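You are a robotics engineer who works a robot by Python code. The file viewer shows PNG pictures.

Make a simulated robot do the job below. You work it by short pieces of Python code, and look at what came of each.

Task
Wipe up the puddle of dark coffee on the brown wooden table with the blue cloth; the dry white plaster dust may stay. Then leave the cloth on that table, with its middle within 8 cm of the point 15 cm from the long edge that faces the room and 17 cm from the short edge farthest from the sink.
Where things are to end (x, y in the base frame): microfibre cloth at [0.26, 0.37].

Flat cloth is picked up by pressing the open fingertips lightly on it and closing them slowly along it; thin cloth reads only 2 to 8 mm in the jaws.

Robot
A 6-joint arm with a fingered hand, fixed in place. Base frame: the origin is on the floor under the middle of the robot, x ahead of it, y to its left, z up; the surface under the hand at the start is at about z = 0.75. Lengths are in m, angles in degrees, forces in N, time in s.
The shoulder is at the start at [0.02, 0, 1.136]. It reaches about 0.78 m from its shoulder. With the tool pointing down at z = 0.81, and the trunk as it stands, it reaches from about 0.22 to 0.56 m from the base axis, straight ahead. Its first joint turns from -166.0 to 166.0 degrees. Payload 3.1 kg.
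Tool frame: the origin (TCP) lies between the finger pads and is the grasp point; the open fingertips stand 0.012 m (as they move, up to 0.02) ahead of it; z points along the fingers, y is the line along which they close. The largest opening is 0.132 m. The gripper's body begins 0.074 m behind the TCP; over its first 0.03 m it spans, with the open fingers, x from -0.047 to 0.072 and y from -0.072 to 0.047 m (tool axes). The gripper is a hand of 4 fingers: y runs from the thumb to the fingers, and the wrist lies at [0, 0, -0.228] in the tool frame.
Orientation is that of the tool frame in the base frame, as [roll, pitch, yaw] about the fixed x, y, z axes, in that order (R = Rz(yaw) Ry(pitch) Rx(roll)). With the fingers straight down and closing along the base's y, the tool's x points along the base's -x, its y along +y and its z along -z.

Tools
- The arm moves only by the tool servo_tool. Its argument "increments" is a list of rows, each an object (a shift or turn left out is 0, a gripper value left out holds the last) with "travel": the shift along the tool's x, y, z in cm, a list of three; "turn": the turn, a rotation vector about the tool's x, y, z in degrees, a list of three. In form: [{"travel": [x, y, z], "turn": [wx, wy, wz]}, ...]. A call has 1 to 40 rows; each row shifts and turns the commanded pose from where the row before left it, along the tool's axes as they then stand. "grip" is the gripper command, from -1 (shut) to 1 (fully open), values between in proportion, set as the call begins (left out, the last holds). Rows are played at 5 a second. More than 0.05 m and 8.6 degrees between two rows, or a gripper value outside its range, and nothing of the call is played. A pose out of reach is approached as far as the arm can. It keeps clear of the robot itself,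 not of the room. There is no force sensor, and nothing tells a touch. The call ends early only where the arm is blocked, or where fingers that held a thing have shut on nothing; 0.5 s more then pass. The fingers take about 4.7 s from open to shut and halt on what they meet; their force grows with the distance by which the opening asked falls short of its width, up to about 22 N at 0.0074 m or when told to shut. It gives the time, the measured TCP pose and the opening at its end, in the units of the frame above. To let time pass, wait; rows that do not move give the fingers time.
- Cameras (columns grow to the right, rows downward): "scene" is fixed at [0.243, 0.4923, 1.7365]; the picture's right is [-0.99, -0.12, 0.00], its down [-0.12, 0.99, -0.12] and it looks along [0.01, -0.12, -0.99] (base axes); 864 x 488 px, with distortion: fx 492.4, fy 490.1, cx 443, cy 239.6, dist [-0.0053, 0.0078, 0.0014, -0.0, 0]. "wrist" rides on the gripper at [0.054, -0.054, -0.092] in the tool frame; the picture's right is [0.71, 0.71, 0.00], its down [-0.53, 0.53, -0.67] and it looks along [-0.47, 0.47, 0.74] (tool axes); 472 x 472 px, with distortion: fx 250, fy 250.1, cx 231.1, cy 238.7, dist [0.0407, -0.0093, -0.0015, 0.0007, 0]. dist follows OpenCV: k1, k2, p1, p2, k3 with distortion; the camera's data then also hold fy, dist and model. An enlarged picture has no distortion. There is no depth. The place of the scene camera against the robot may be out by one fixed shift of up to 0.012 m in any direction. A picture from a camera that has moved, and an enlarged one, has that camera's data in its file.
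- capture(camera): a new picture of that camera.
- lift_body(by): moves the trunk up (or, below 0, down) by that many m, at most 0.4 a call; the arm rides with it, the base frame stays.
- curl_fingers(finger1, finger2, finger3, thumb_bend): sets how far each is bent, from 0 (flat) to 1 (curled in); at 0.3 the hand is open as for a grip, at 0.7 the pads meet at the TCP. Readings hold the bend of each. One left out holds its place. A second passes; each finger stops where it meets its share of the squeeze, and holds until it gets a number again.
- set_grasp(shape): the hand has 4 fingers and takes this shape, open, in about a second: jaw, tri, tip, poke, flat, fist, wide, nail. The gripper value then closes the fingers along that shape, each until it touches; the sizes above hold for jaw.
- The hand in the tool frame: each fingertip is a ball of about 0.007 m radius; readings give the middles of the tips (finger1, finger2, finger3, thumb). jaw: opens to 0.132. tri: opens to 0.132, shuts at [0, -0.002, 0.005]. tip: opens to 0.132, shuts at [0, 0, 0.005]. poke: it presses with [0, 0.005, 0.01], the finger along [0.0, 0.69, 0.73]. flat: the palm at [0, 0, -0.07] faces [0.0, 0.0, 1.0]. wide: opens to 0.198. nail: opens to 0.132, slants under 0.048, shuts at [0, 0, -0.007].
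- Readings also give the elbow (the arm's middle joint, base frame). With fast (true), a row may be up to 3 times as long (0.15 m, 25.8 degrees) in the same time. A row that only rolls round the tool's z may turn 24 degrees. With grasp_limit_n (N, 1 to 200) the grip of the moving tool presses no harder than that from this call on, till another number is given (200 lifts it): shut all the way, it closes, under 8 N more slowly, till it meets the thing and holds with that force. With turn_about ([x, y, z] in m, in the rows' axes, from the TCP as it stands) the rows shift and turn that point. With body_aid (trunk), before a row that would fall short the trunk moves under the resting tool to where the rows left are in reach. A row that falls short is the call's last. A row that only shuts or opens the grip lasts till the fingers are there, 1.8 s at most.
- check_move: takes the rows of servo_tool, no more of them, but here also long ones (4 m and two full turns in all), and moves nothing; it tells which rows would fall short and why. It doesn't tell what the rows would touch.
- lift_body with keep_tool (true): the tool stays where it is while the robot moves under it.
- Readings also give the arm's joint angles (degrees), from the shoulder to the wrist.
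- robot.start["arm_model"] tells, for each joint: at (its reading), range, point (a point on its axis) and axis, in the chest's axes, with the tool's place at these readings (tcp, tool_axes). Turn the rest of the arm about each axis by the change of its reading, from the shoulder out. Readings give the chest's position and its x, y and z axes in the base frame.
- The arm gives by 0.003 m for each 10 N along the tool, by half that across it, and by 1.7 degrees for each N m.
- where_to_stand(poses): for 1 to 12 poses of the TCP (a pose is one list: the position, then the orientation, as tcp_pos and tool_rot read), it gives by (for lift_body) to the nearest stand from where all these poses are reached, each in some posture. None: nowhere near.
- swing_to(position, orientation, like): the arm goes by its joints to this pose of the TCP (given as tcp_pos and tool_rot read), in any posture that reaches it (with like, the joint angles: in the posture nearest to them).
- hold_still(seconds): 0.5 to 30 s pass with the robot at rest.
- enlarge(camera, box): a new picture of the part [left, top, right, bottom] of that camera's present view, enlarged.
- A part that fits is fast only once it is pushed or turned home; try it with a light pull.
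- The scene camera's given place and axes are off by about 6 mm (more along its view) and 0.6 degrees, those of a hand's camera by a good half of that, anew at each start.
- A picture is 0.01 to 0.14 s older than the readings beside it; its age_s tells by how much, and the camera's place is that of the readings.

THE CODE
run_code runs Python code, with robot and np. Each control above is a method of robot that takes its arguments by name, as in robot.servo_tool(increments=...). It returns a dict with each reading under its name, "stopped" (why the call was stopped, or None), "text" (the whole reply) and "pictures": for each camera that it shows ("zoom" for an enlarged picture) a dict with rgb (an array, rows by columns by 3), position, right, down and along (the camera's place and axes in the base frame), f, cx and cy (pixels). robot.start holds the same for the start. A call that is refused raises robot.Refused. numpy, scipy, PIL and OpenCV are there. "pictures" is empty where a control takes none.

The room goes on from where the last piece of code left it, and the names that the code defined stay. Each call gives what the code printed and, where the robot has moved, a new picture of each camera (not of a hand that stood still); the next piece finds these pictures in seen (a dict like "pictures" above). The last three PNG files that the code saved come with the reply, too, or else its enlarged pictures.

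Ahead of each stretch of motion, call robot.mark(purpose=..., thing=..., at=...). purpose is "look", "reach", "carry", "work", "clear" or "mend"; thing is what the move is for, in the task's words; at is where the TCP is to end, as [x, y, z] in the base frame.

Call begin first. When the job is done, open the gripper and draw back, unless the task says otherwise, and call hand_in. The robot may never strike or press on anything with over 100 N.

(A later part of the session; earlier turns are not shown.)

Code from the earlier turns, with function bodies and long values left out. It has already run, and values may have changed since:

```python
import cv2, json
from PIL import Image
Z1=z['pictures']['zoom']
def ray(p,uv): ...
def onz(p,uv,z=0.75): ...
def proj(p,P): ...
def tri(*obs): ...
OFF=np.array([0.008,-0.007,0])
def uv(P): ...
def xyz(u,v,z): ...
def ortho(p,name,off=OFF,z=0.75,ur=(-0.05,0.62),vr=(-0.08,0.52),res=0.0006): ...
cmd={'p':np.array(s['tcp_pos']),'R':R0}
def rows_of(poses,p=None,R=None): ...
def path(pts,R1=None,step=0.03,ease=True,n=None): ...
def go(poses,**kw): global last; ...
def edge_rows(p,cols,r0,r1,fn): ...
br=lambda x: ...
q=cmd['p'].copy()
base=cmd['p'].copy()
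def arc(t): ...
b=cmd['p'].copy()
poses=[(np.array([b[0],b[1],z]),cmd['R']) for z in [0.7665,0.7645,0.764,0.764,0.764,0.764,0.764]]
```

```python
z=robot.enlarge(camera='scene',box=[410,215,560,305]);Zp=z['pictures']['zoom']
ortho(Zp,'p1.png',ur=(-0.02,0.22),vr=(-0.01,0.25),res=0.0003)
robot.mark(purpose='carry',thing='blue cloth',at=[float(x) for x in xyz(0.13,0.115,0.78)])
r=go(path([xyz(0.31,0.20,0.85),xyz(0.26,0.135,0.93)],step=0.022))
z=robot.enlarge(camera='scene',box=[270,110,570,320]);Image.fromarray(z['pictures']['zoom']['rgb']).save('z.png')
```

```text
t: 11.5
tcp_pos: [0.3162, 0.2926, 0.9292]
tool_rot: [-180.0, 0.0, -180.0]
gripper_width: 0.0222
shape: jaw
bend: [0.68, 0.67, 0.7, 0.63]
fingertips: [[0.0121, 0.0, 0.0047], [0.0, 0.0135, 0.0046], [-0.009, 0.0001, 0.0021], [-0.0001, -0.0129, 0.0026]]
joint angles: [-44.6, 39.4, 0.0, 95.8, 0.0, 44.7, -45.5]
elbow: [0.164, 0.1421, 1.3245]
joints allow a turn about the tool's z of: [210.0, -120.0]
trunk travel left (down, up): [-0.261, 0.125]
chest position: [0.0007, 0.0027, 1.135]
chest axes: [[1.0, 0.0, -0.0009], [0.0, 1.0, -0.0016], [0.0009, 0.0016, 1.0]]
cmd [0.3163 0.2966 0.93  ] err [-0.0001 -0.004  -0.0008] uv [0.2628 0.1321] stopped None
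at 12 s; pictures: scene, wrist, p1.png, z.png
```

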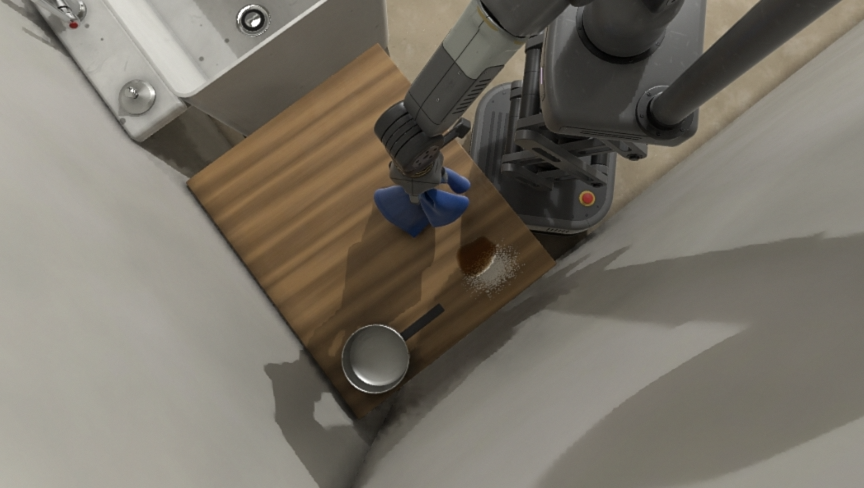

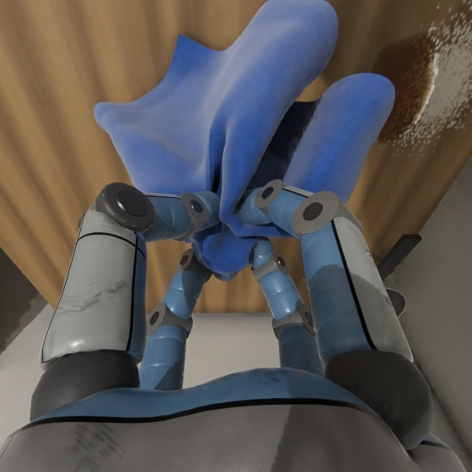

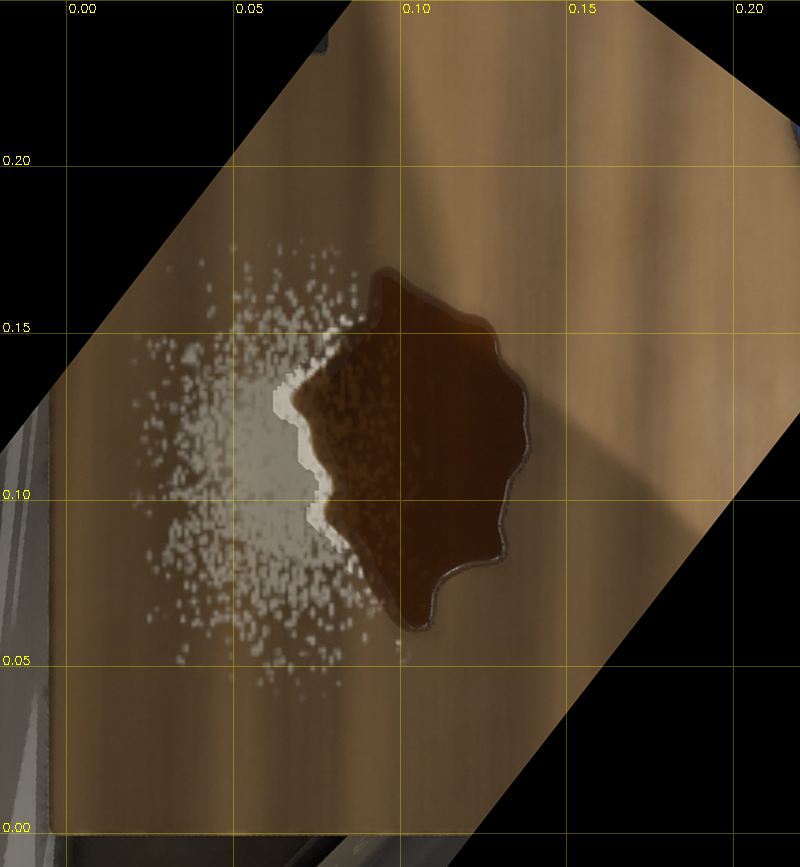

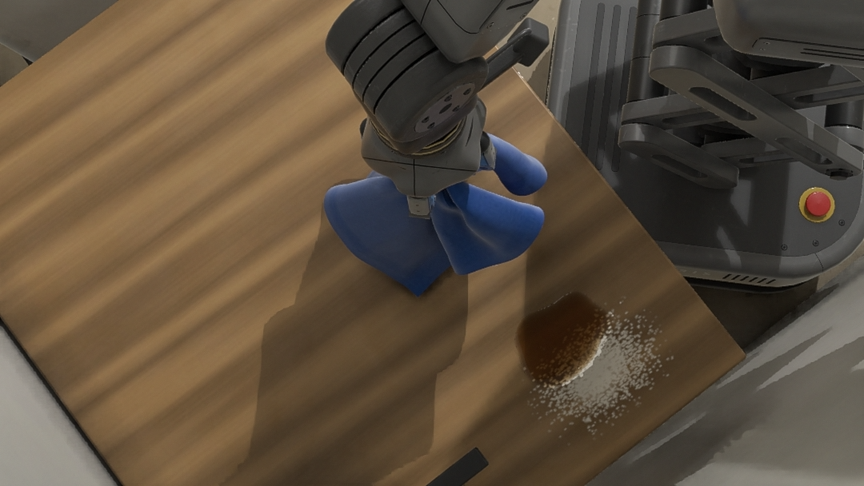

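```python
W2=seen['wrist']
ortho(W2,'p2.png',off=np.zeros(3),ur=(-0.02,0.22),vr=(-0.01,0.25),res=0.0004)
cmd['p']=np.array(last['tcp_pos'])
r=go(path([xyz(0.235,0.128,0.885),xyz(0.175,0.12,0.825),xyz(0.115,0.115,0.787)],step=0.017))
z=robot.enlarge(camera='scene',box=[320,140,590,330]);Image.fromarray(z['pictures']['zoom']['rgb']).save('z.png')
```

```text
t: 15.7
tcp_pos: [0.1992, 0.3875, 0.7868]
tool_rot: [-179.9, 0.0, -180.0]
gripper_width: 0.0222
shape: jaw
bend: [0.68, 0.67, 0.7, 0.63]
fingertips: [[0.0121, 0.0, 0.0047], [0.0, 0.0135, 0.0046], [-0.009, 0.0001, 0.0021], [-0.0001, -0.0129, 0.0026]]
joint angles: [-65.2, 62.6, 0.0, 87.1, -0.1, 30.3, -24.8]
elbow: [0.1273, 0.2354, 1.2298]
joints allow a turn about the tool's z of: [190.0, -140.0]
trunk travel left (down, up): [-0.261, 0.125]
chest position: [0.0016, 0.0013, 1.1347]
chest axes: [[1.0, 0.0, -0.0006], [0.0, 1.0, -0.0019], [0.0006, 0.0019, 1.0]]
cmd [0.1996 0.385  0.787 ] err [-0.0004  0.0025 -0.0002] uv [0.1129 0.1165] stopped None
at 16 s; pictures: scene, wrist, p2.png, z.png
```

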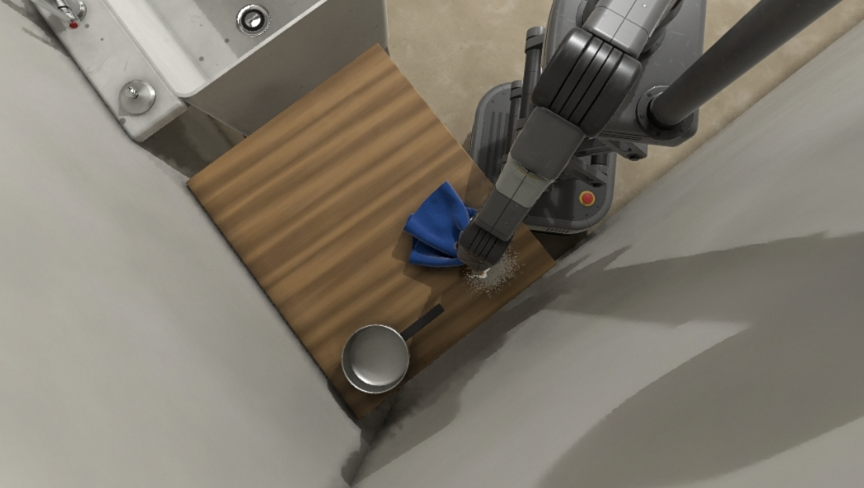

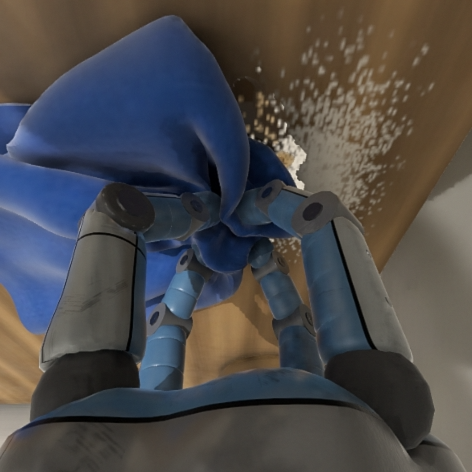

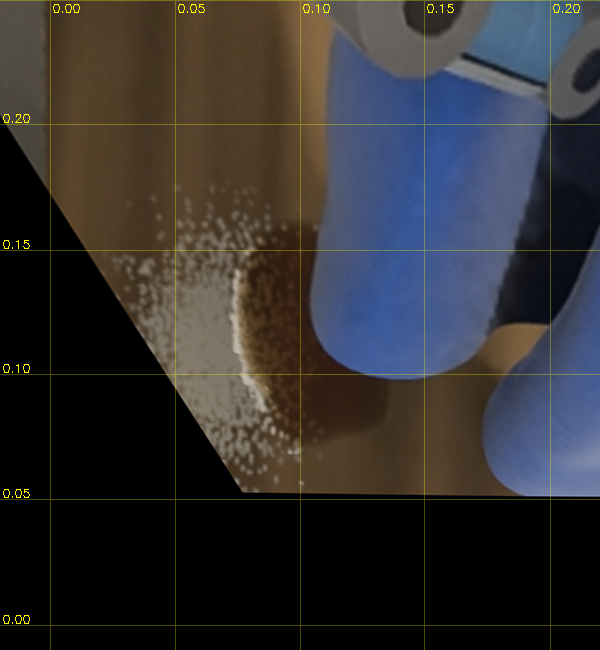

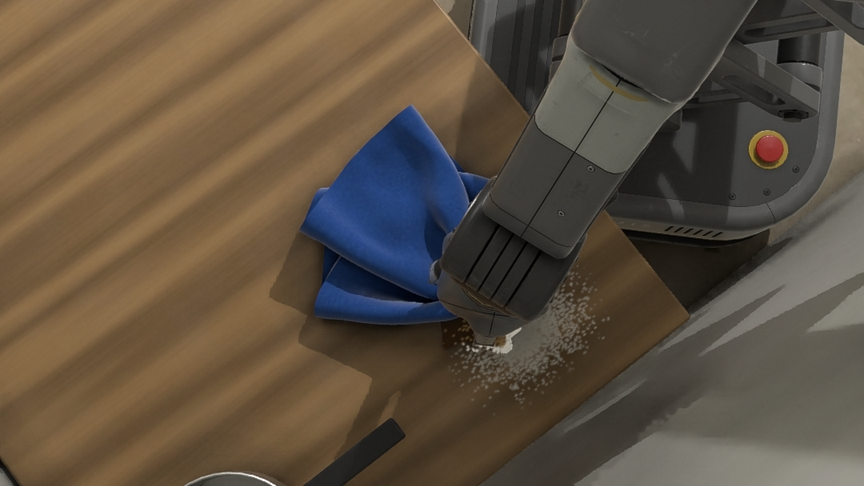

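```python
Z1c=dict(Z1);Z1c['position']=Z1['position']+OFF
for a,b in [((252,367),(404,235)),((270,390),(420,234))]:
    P,e=tri((Z1c,a),(W2,b));print(uv(P),P[2],e)
robot.mark(purpose='work',thing='puddle of coffee',at=[float(x) for x in xyz(0.11,0.115,0.77)])
r=go(path([xyz(0.11,0.115,0.769)],n=4))
```

```text
[0.0774 0.2331] 0.8178329326466646 [np.float64(0.00020374189893285663), np.float64(0.0002037418989327985)]
[0.0606 0.2328] 0.8167108916670383 [np.float64(0.00036799443665284064), np.float64(0.0003679944366527626)]
t: 17.6
tcp_pos: [0.1968, 0.3891, 0.7752]
tool_rot: [179.9, 0.0, -179.9]
gripper_width: 0.0223
shape: jaw
bend: [0.68, 0.67, 0.7, 0.63]
fingertips: [[0.0115, -0.0006, 0.0029], [0.0, 0.0135, 0.0046], [-0.009, 0.0001, 0.0021], [-0.0003, -0.0127, 0.001]]
joint angles: [-65.6, 65.0, 0.0, 85.0, -0.3, 29.8, -24.3]
elbow: [0.1296, 0.2421, 1.218]
joints allow a turn about the tool's z of: [190.0, -150.0]
trunk travel left (down, up): [-0.261, 0.125]
chest position: [0.0008, -0.0, 1.1346]
chest axes: [[1.0, -0.0002, -0.0007], [0.0002, 1.0, -0.0001], [0.0007, 0.0001, 1.0]]
cmd [0.1961 0.3885 0.769 ] err [0.0007 0.0006 0.0062] uv [0.1101 0.1159] stopped None
at 18 s; pictures: scene, wrist
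```

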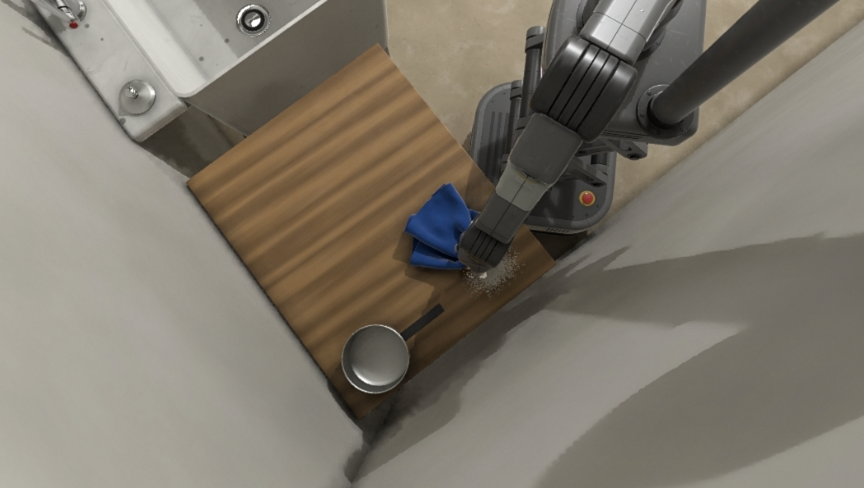

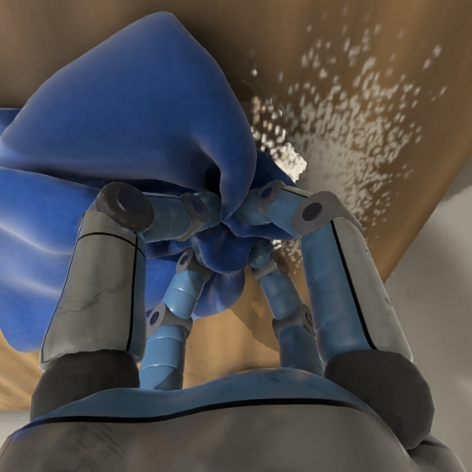

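```python
zw=0.772
pts=[xyz(u,v,zw) for u,v in [(0.112,0.10),(0.112,0.075),(0.102,0.063),(0.091,0.075),(0.092,0.12),(0.095,0.157),(0.085,0.167),(0.072,0.156),(0.066,0.125),(0.07,0.09)]]
robot.mark(purpose='work',thing='puddle of coffee',at=[float(x) for x in pts[-1]])
r=go(path(pts,step=0.009,ease=False))
z=robot.enlarge(camera='scene',box=[360,170,590,330]);Image.fromarray(z['pictures']['zoom']['rgb']).save('z.png')
```

```text
t: 23.7
tcp_pos: [0.1515, 0.4018, 0.7769]
tool_rot: [179.6, 0.1, -179.9]
gripper_width: 0.0224
shape: jaw
bend: [0.68, 0.67, 0.7, 0.63]
fingertips: [[0.0115, -0.0006, 0.0029], [0.0, 0.0135, 0.0046], [-0.009, 0.0001, 0.0021], [-0.0003, -0.0127, 0.001]]
joint angles: [-71.8, 63.8, 0.0, 87.8, 0.0, 28.0, -18.3]
elbow: [0.0999, 0.2495, 1.2272]
joints allow a turn about the tool's z of: [190.0, -150.0]
trunk travel left (down, up): [-0.261, 0.125]
chest position: [-0.0, 0.002, 1.1347]
chest axes: [[1.0, 0.0, -0.0006], [0.0, 1.0, -0.0018], [0.0006, 0.0018, 1.0]]
cmd [0.1501 0.3991 0.772 ] err [0.0014 0.0027 0.0049] uv [0.0691 0.0928] stopped None
at 24 s; pictures: scene, wrist, z.png
```

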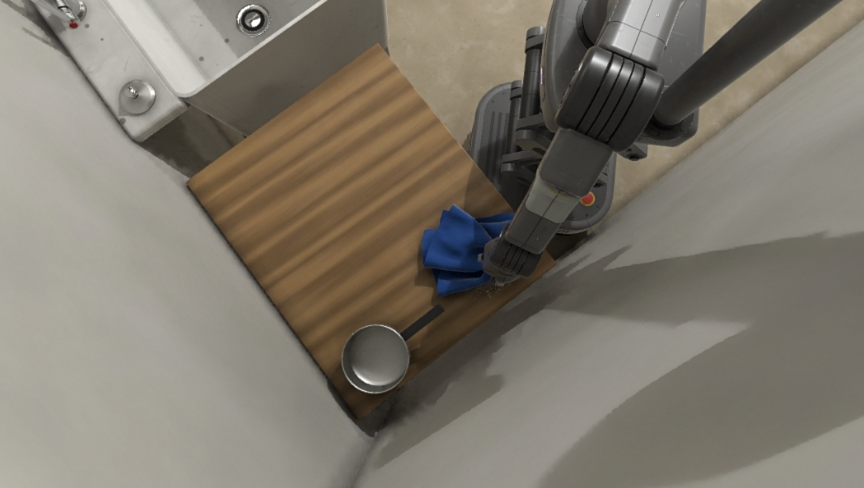

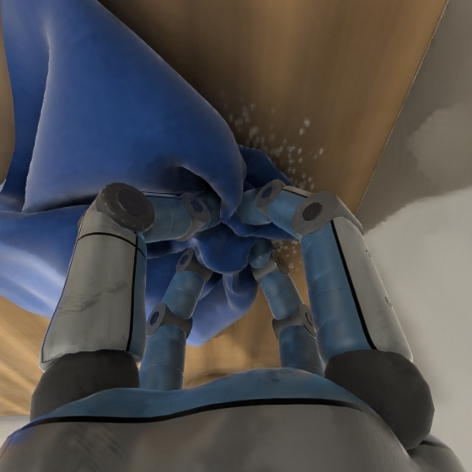

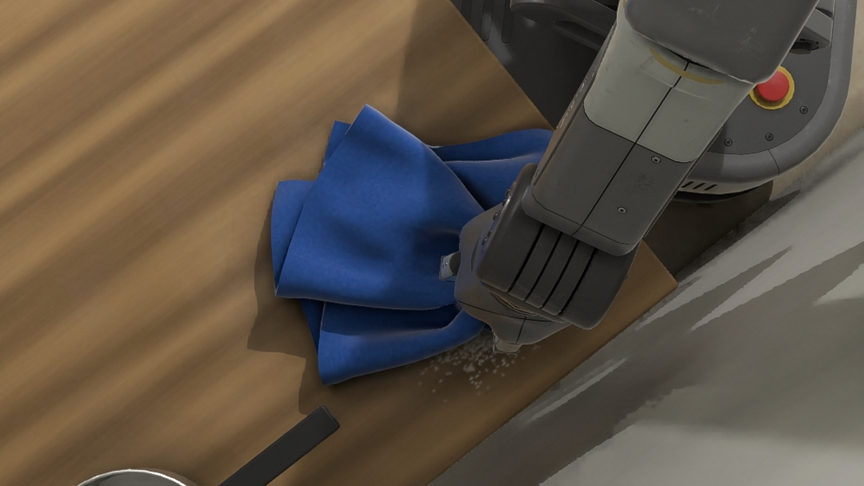

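```python
zw=0.773
pts=[xyz(u,v,zw) for u,v in [(0.085,0.082),(0.115,0.084),(0.129,0.10),(0.127,0.13),(0.122,0.155),(0.132,0.173),(0.155,0.18)]]
robot.mark(purpose='work',thing='puddle of coffee',at=[float(x) for x in pts[-1]])
r=go(path(pts,step=0.009,ease=False))
z=robot.enlarge(camera='scene',box=[340,170,590,330]);Zs=z['pictures']['zoom'];Image.fromarray(Zs['rgb']).save('z.png')
w=robot.capture(camera='wrist')['pictures']['wrist']
ortho(w,'p2.png',off=np.zeros(3),ur=(-0.02,0.22),vr=(-0.01,0.25),res=0.0004)
ortho(Zs,'p1.png',ur=(-0.02,0.36),vr=(-0.02,0.32),res=0.0004);
```

```text
t: 28.4
tcp_pos: [0.2722, 0.4057, 0.7762]
tool_rot: [179.7, 0.0, -179.9]
gripper_width: 0.0224
shape: jaw
bend: [0.68, 0.67, 0.7, 0.63]
fingertips: [[0.0115, -0.0006, 0.0029], [0.0, 0.0135, 0.0046], [-0.009, 0.0001, 0.0021], [-0.0003, -0.0127, 0.001]]
joint angles: [-57.9, 72.6, 0.0, 65.9, 0.3, 41.3, -32.4]
elbow: [0.1669, 0.2296, 1.1857]
joints allow a turn about the tool's z of: [200.0, -140.0]
trunk travel left (down, up): [-0.261, 0.125]
chest position: [-0.0003, 0.002, 1.1347]
chest axes: [[1.0, 0.0, -0.0002], [0.0, 1.0, -0.0018], [0.0002, 0.0018, 1.0]]
cmd [0.2739 0.4027 0.773 ] err [-0.0017  0.003   0.0032] uv [0.1517 0.1809] stopped None
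at 28 s; pictures: scene, wrist, z.png, p2.png, p1.png
```

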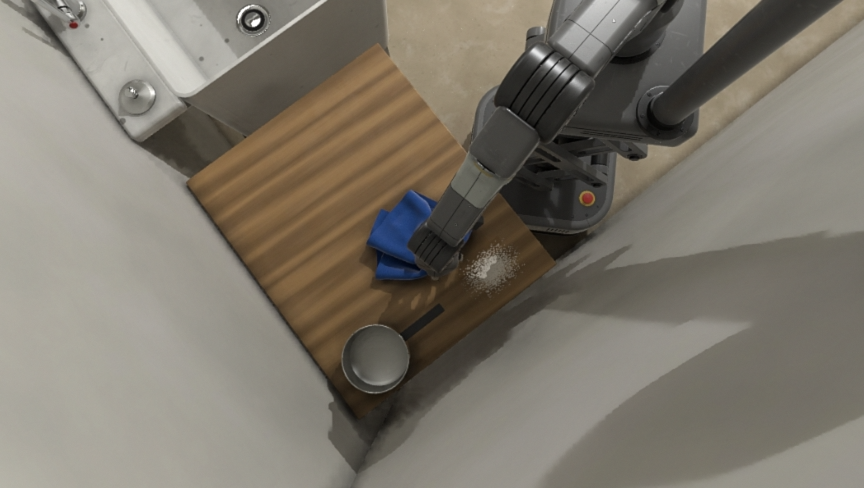

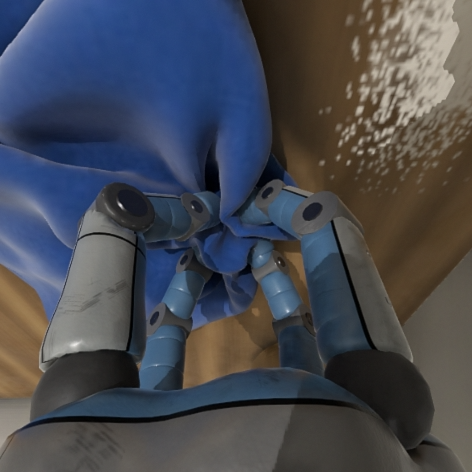

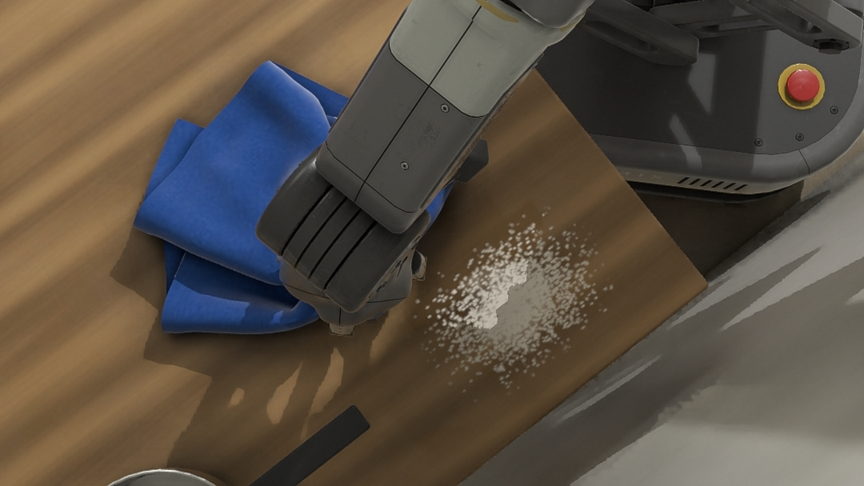

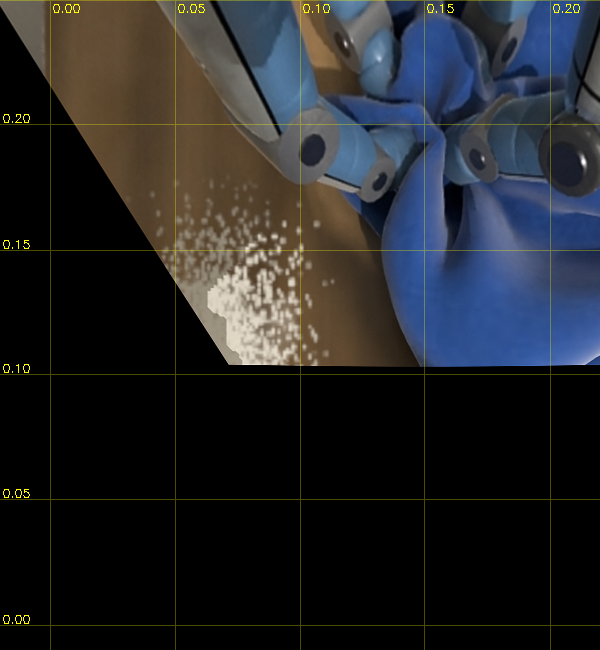

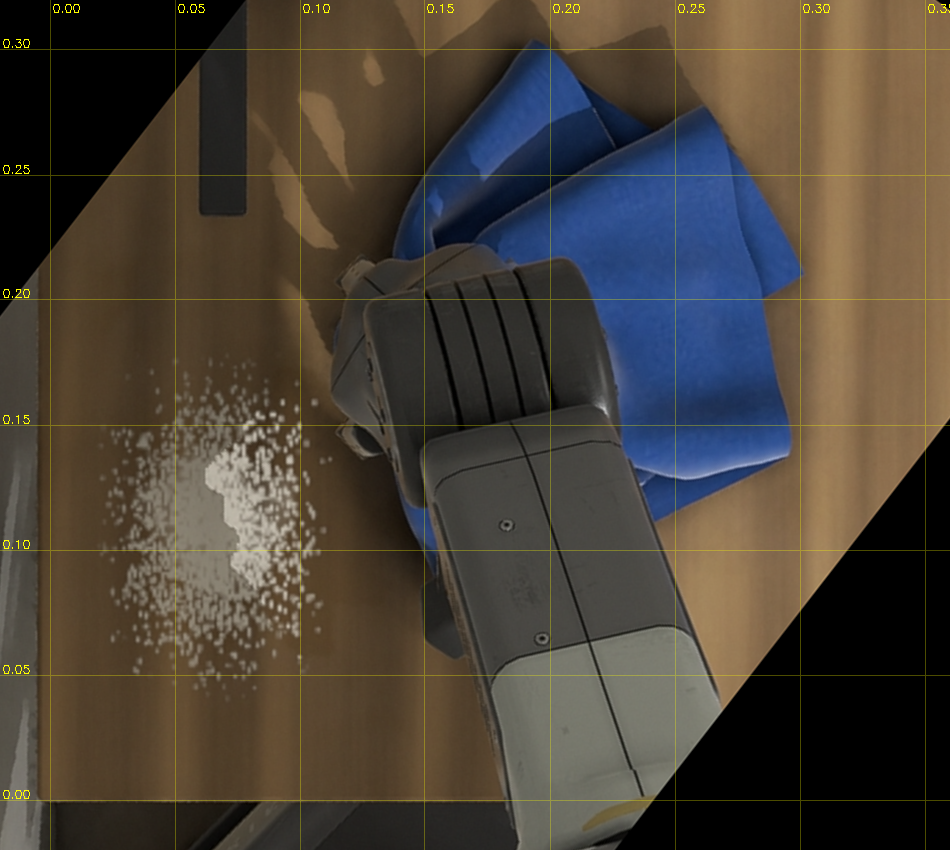

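```python
z=robot.enlarge(camera='scene',box=[410,215,560,305]);Zq=z['pictures']['zoom']
a=ortho(Zp,None,ur=(0.0,0.18),vr=(0.02,0.21),res=0.0003);b=ortho(Zq,None,ur=(0.0,0.18),vr=(0.02,0.21),res=0.0003)
Image.fromarray(np.clip(np.hstack([a,b]).astype(float)*2.0,0,255).astype('u1')).save('cmp.png')
```

```text
at 28 s; pictures: cmp.png
```

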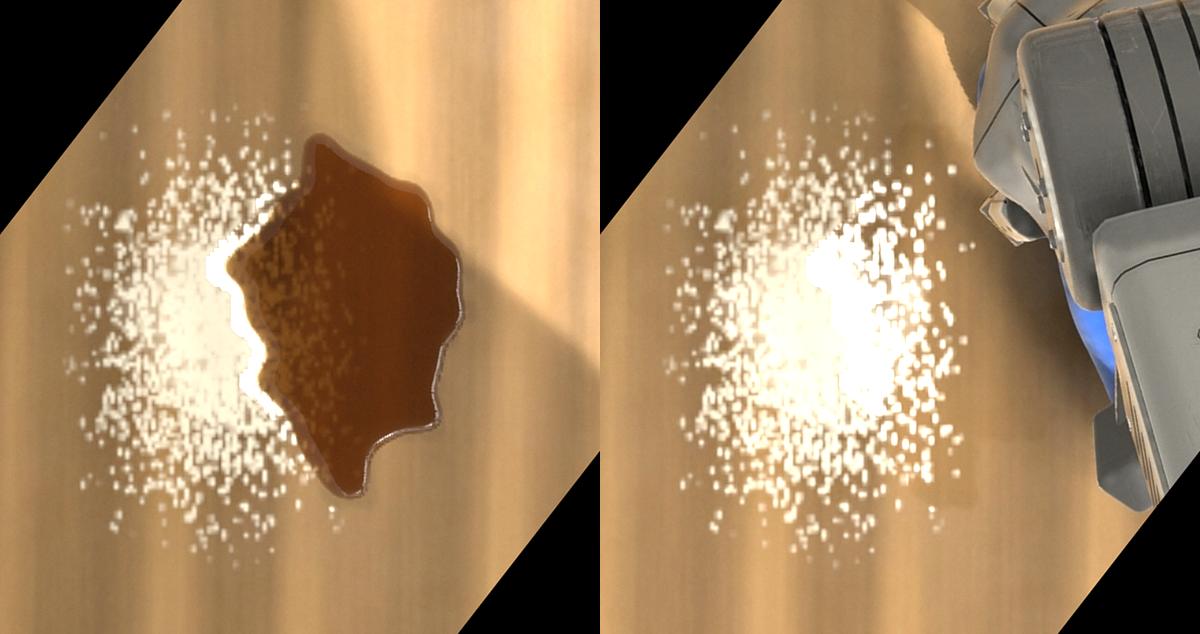

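```python
acc=[]
for i in range(3):
    zz=robot.enlarge(camera='scene',box=[410,215,560,305])['pictures']['zoom']
    acc.append(ortho(zz,None,ur=(0.0,0.18),vr=(0.02,0.21),res=0.0003).astype(float))
bb=cv2.GaussianBlur(np.mean(acc,0),(0,0),2);aa=cv2.GaussianBlur(a.astype(float),(0,0),2)
rat=lambda x:x[...,2]/(x[...,0]+1e-3)
im=np.hstack([rat(aa),rat(bb)])
Image.fromarray(np.clip((im-0.40)/(0.62-0.40)*255,0,255).astype('u1')).save('rat.png')
for (c,r_) in [(360,480),(360,520),(400,420),(400,470),(395,490),(370,380),(380,300),(315,150),(315,110)]:
    print((c,r_),aa[r_,c].round(1),bb[r_,c].round(1),round(rat(bb)[r_,c],3))
z=robot.enlarge(camera='wrist',box=[250,0,472,222]);Image.fromarray(z['pictures']['zoom']['rgb']).resize((944,944)).save('wz.png')
```

```text
(360, 480) [53.3 31.2 15.6] [95.8 74.  47.6] 0.497
(360, 520) [90.3 71.  48.5] [100.   78.6  54.1] 0.541
(400, 420) [48.2 24.8  9.1] [88.5 67.5 43.6] 0.492
(400, 470) [86.6 67.  44.7] [92.6 71.8 48.3] 0.522
(395, 490) [87.1 67.2 45.2] [94.7 73.3 49.5] 0.523
(370, 380) [47.2 22.9  7.9] [90.2 69.5 44.6] 0.494
(380, 300) [48.6 24.   7.9] [80.3 61.8 41.2] 0.513
(315, 150) [53.4 30.3 14.7] [74.3 56.4 34.9] 0.47
(315, 110) [92.4 71.4 45.8] [74.3 57.5 36.8] 0.496
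at 28 s; pictures: rat.png, wz.png
```

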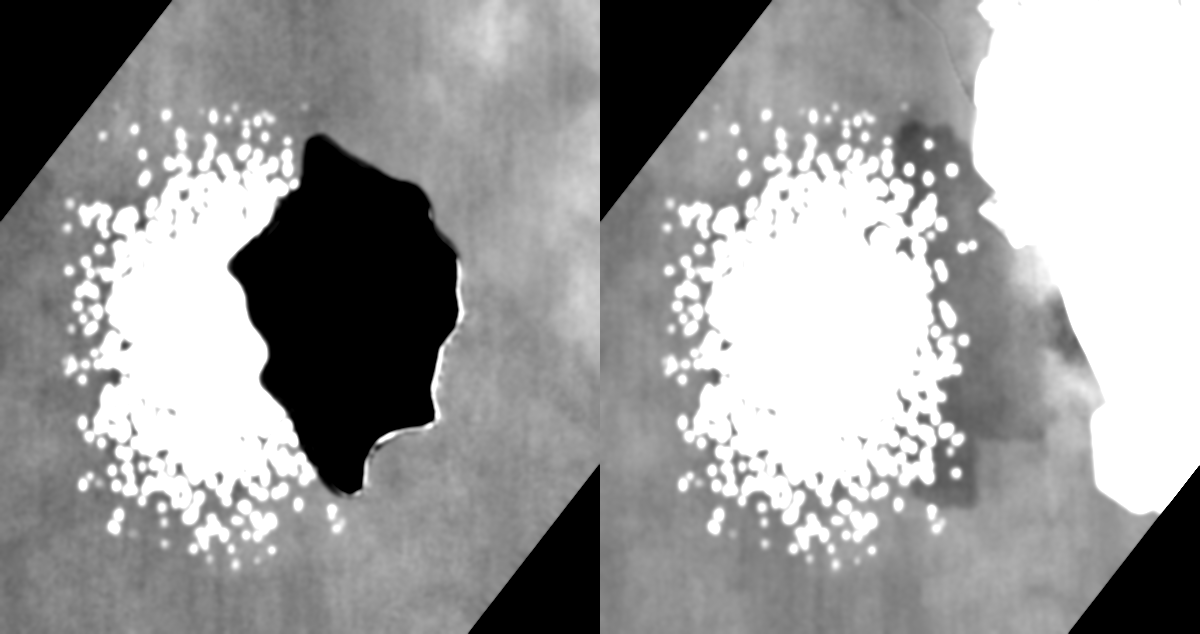

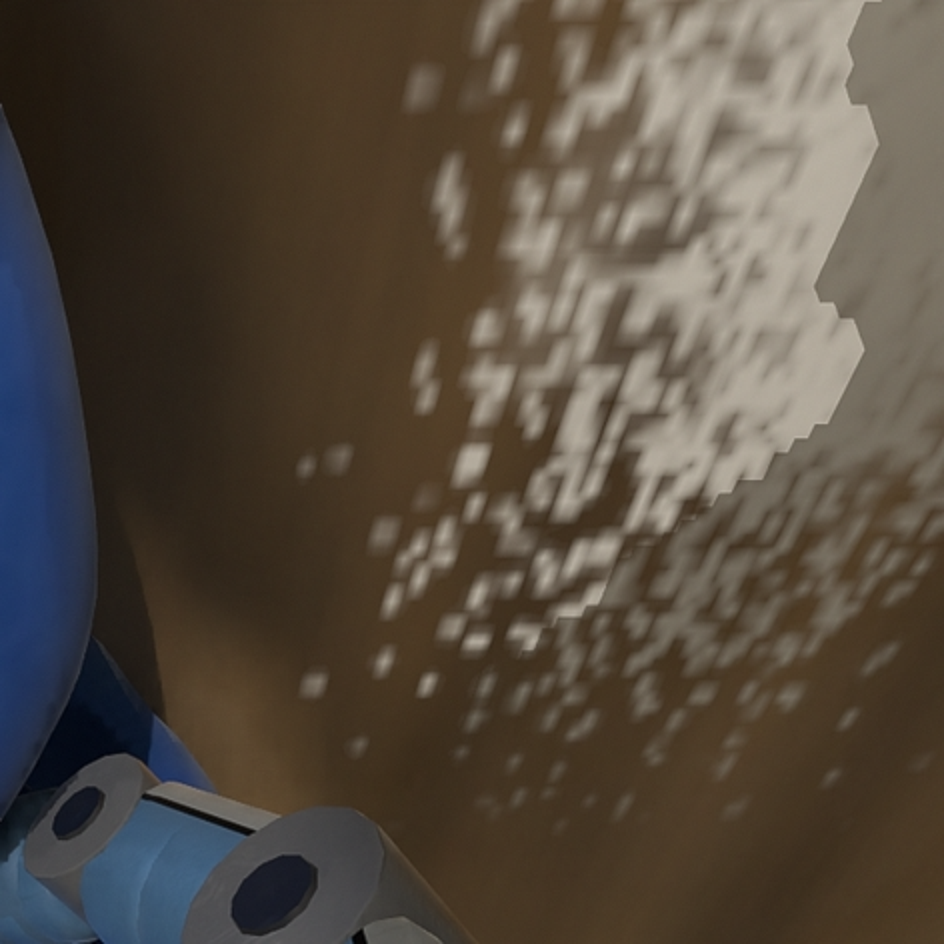

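```python
E=xyz(0.118,0.155,0.776)
robot.mark(purpose='carry',thing='blue cloth',at=[float(x) for x in E])
r=go(path([E],n=6))
robot.mark(purpose='clear',thing='blue cloth',at=[float(x) for x in xyz(0.118,0.155,0.80)])
poses=[(xyz(0.118,0.155,z),cmd['R']) for z in [0.779,0.782,0.784,0.786,0.788,0.790,0.794,0.80]]
r=go(poses,grip=0.4)
```

```text
t: 30.1
tcp_pos: [0.232, 0.4118, 0.7783]
tool_rot: [179.9, 0.2, -179.9]
gripper_width: 0.0224
shape: jaw
bend: [0.68, 0.67, 0.7, 0.63]
fingertips: [[0.0115, -0.0006, 0.0029], [0.0, 0.0135, 0.0046], [-0.009, 0.0001, 0.0021], [-0.0003, -0.0127, 0.001]]
joint angles: [-62.8, 69.6, 0.0, 72.3, -0.1, 37.9, -27.2]
elbow: [0.143, 0.2408, 1.2003]
joints allow a turn about the tool's z of: [200.0, -140.0]
trunk travel left (down, up): [-0.261, 0.125]
chest position: [0.0004, 0.0018, 1.1347]
chest axes: [[1.0, 0.0, -0.0009], [0.0, 1.0, -0.0017], [0.0009, 0.0017, 1.0]]
cmd [0.23   0.4112 0.776 ] err [0.002  0.0006 0.0023] uv [0.1189 0.1568] stopped None
t: 32.1
tcp_pos: [0.2299, 0.4115, 0.8008]
tool_rot: [179.9, 0.1, -179.9]
gripper_width: 0.0926
shape: jaw
bend: [0.42, 0.42, 0.42, 0.42]
fingertips: [[0.0536, -0.0001, 0.0049], [-0.0002, 0.0529, 0.0052], [-0.0532, -0.0006, 0.0043], [0.0003, -0.0532, 0.0048]]
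joint angles: [-62.9, 65.6, 0.0, 75.2, 0.0, 39.1, -27.2]
elbow: [0.1402, 0.2355, 1.217]
joints allow a turn about the tool's z of: [200.0, -140.0]
trunk travel left (down, up): [-0.261, 0.125]
chest position: [0.0002, 0.0021, 1.1347]
chest axes: [[1.0, 0.0, -0.0007], [0.0, 1.0, -0.002], [0.0007, 0.002, 1.0]]
cmd [0.23   0.4112 0.8   ] err [-0.0001  0.0003  0.0008] uv [0.1177 0.1551] stopped None
at 32 s; pictures: scene, wrist
```

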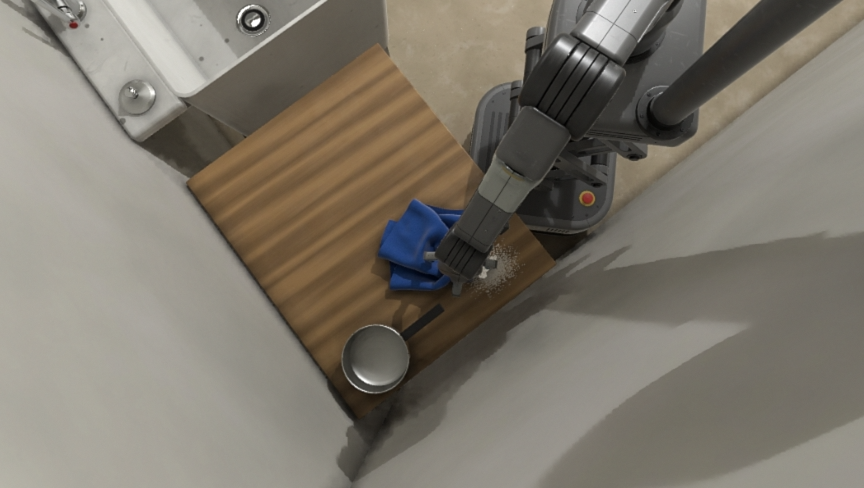

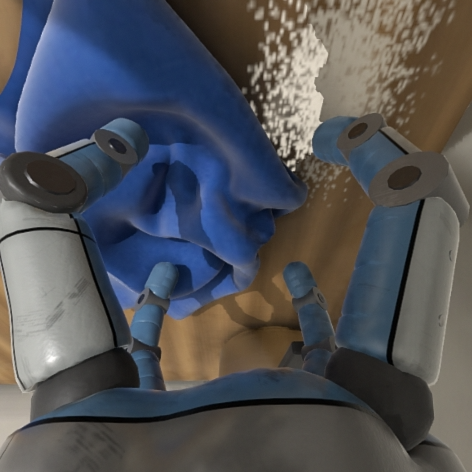

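```python
F=xyz(0.28,0.08,1.0)
robot.mark(purpose='clear',thing='blue cloth',at=[float(x) for x in F])
r=go(path([xyz(0.125,0.148,0.88),F],step=0.03),grip=1.0)
z=robot.enlarge(camera='scene',box=[300,170,590,420]);Zs=z['pictures']['zoom']
res=0.0005
raw=ortho(Zs,'fin.png',ur=(-0.03,0.38),vr=(-0.03,0.50),res=res)
m=(raw[...,2].astype(int)-raw[...,0]>20)
n_,lab,st,cen=cv2.connectedComponentsWithStats(m.astype('u1'));k=1+st[1:,4].argmax()
cu,cv_=-0.03+cen[k,0]*res,0.5-cen[k,1]*res
print('cloth middle uv',cu,cv_,'base',xyz(cu,cv_,0.75),'dist',np.linalg.norm(xyz(cu,cv_,0)[:2]-[0.26,0.37]))
print('bbox u',-0.03+st[k,0]*res,-0.03+(st[k,0]+st[k,2])*res,'v',0.5-(st[k,1]+st[k,3])*res,0.5-st[k,1]*res)
```

```text
t: 34.6
tcp_pos: [0.2923, 0.2459, 1.0009]
tool_rot: [179.9, 0.1, -179.9]
gripper_width: 0.132
shape: jaw
bend: [0.29, 0.3, 0.3, 0.3]
fingertips: [[0.0736, 0.0003, 0.0053], [-0.0006, 0.073, 0.0056], [-0.0719, 0.0005, 0.0057], [-0.0002, -0.0729, 0.0049]]
joint angles: [-41.9, 22.2, 0.0, 107.5, 0.1, 50.2, -48.2]
elbow: [0.1194, 0.0884, 1.3755]
joints allow a turn about the tool's z of: [220.0, -120.0]
trunk travel left (down, up): [-0.261, 0.125]
chest position: [0.0003, 0.0016, 1.1347]
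chest axes: [[1.0, 0.0, -0.0008], [0.0, 1.0, -0.0015], [0.0008, 0.0015, 1.0]]
cmd [0.2916 0.2436 1.    ] err [0.0007 0.0023 0.0009] uv [0.2789 0.0822] stopped None
cloth middle uv 0.1782972529601722 0.1743530764262648 base [0.2864 0.3822 0.75  ] dist 0.029050124009051468
bbox u 0.0765 0.27749999999999997 v 0.04749999999999999 0.2925
at 35 s; pictures: scene, wrist, fin.png
```

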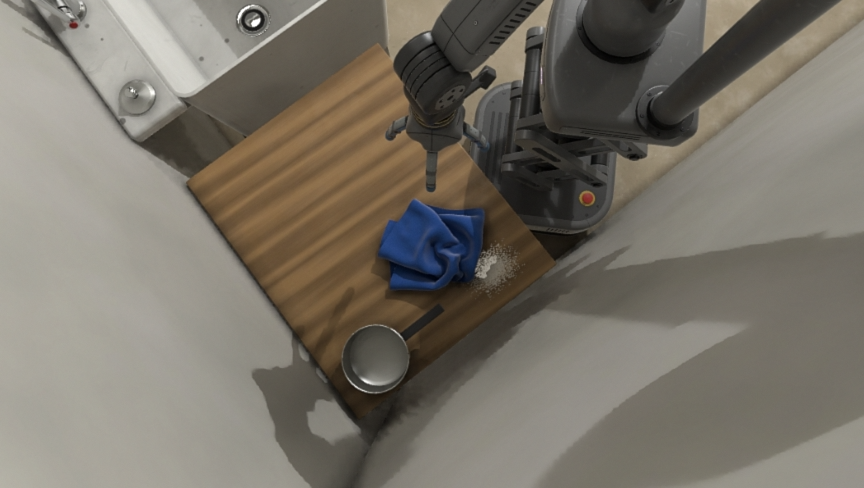

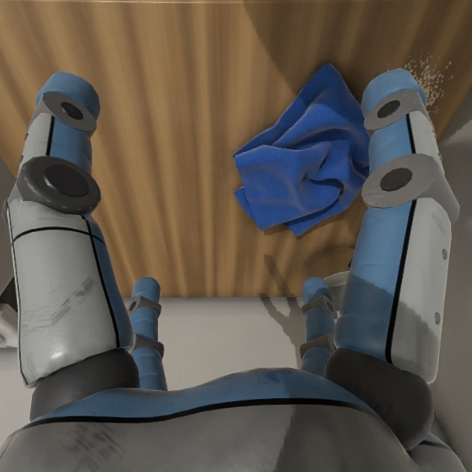

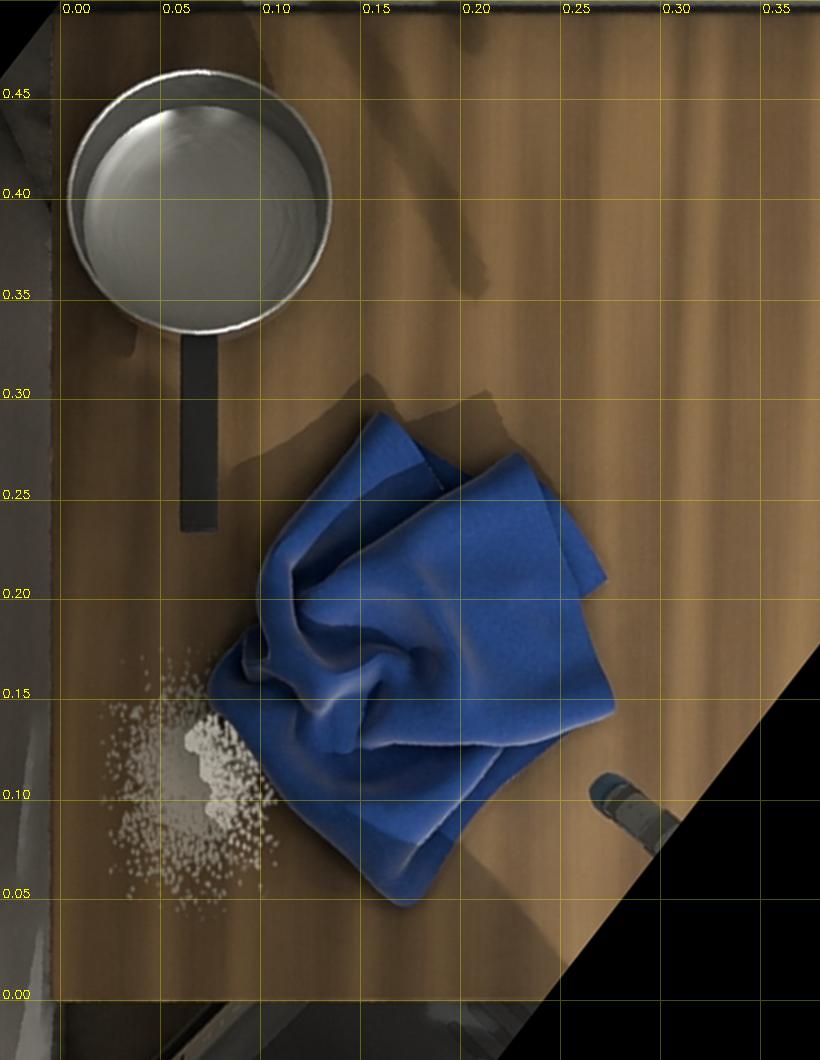

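Request:
hand_in()

```text
Handed in.
```

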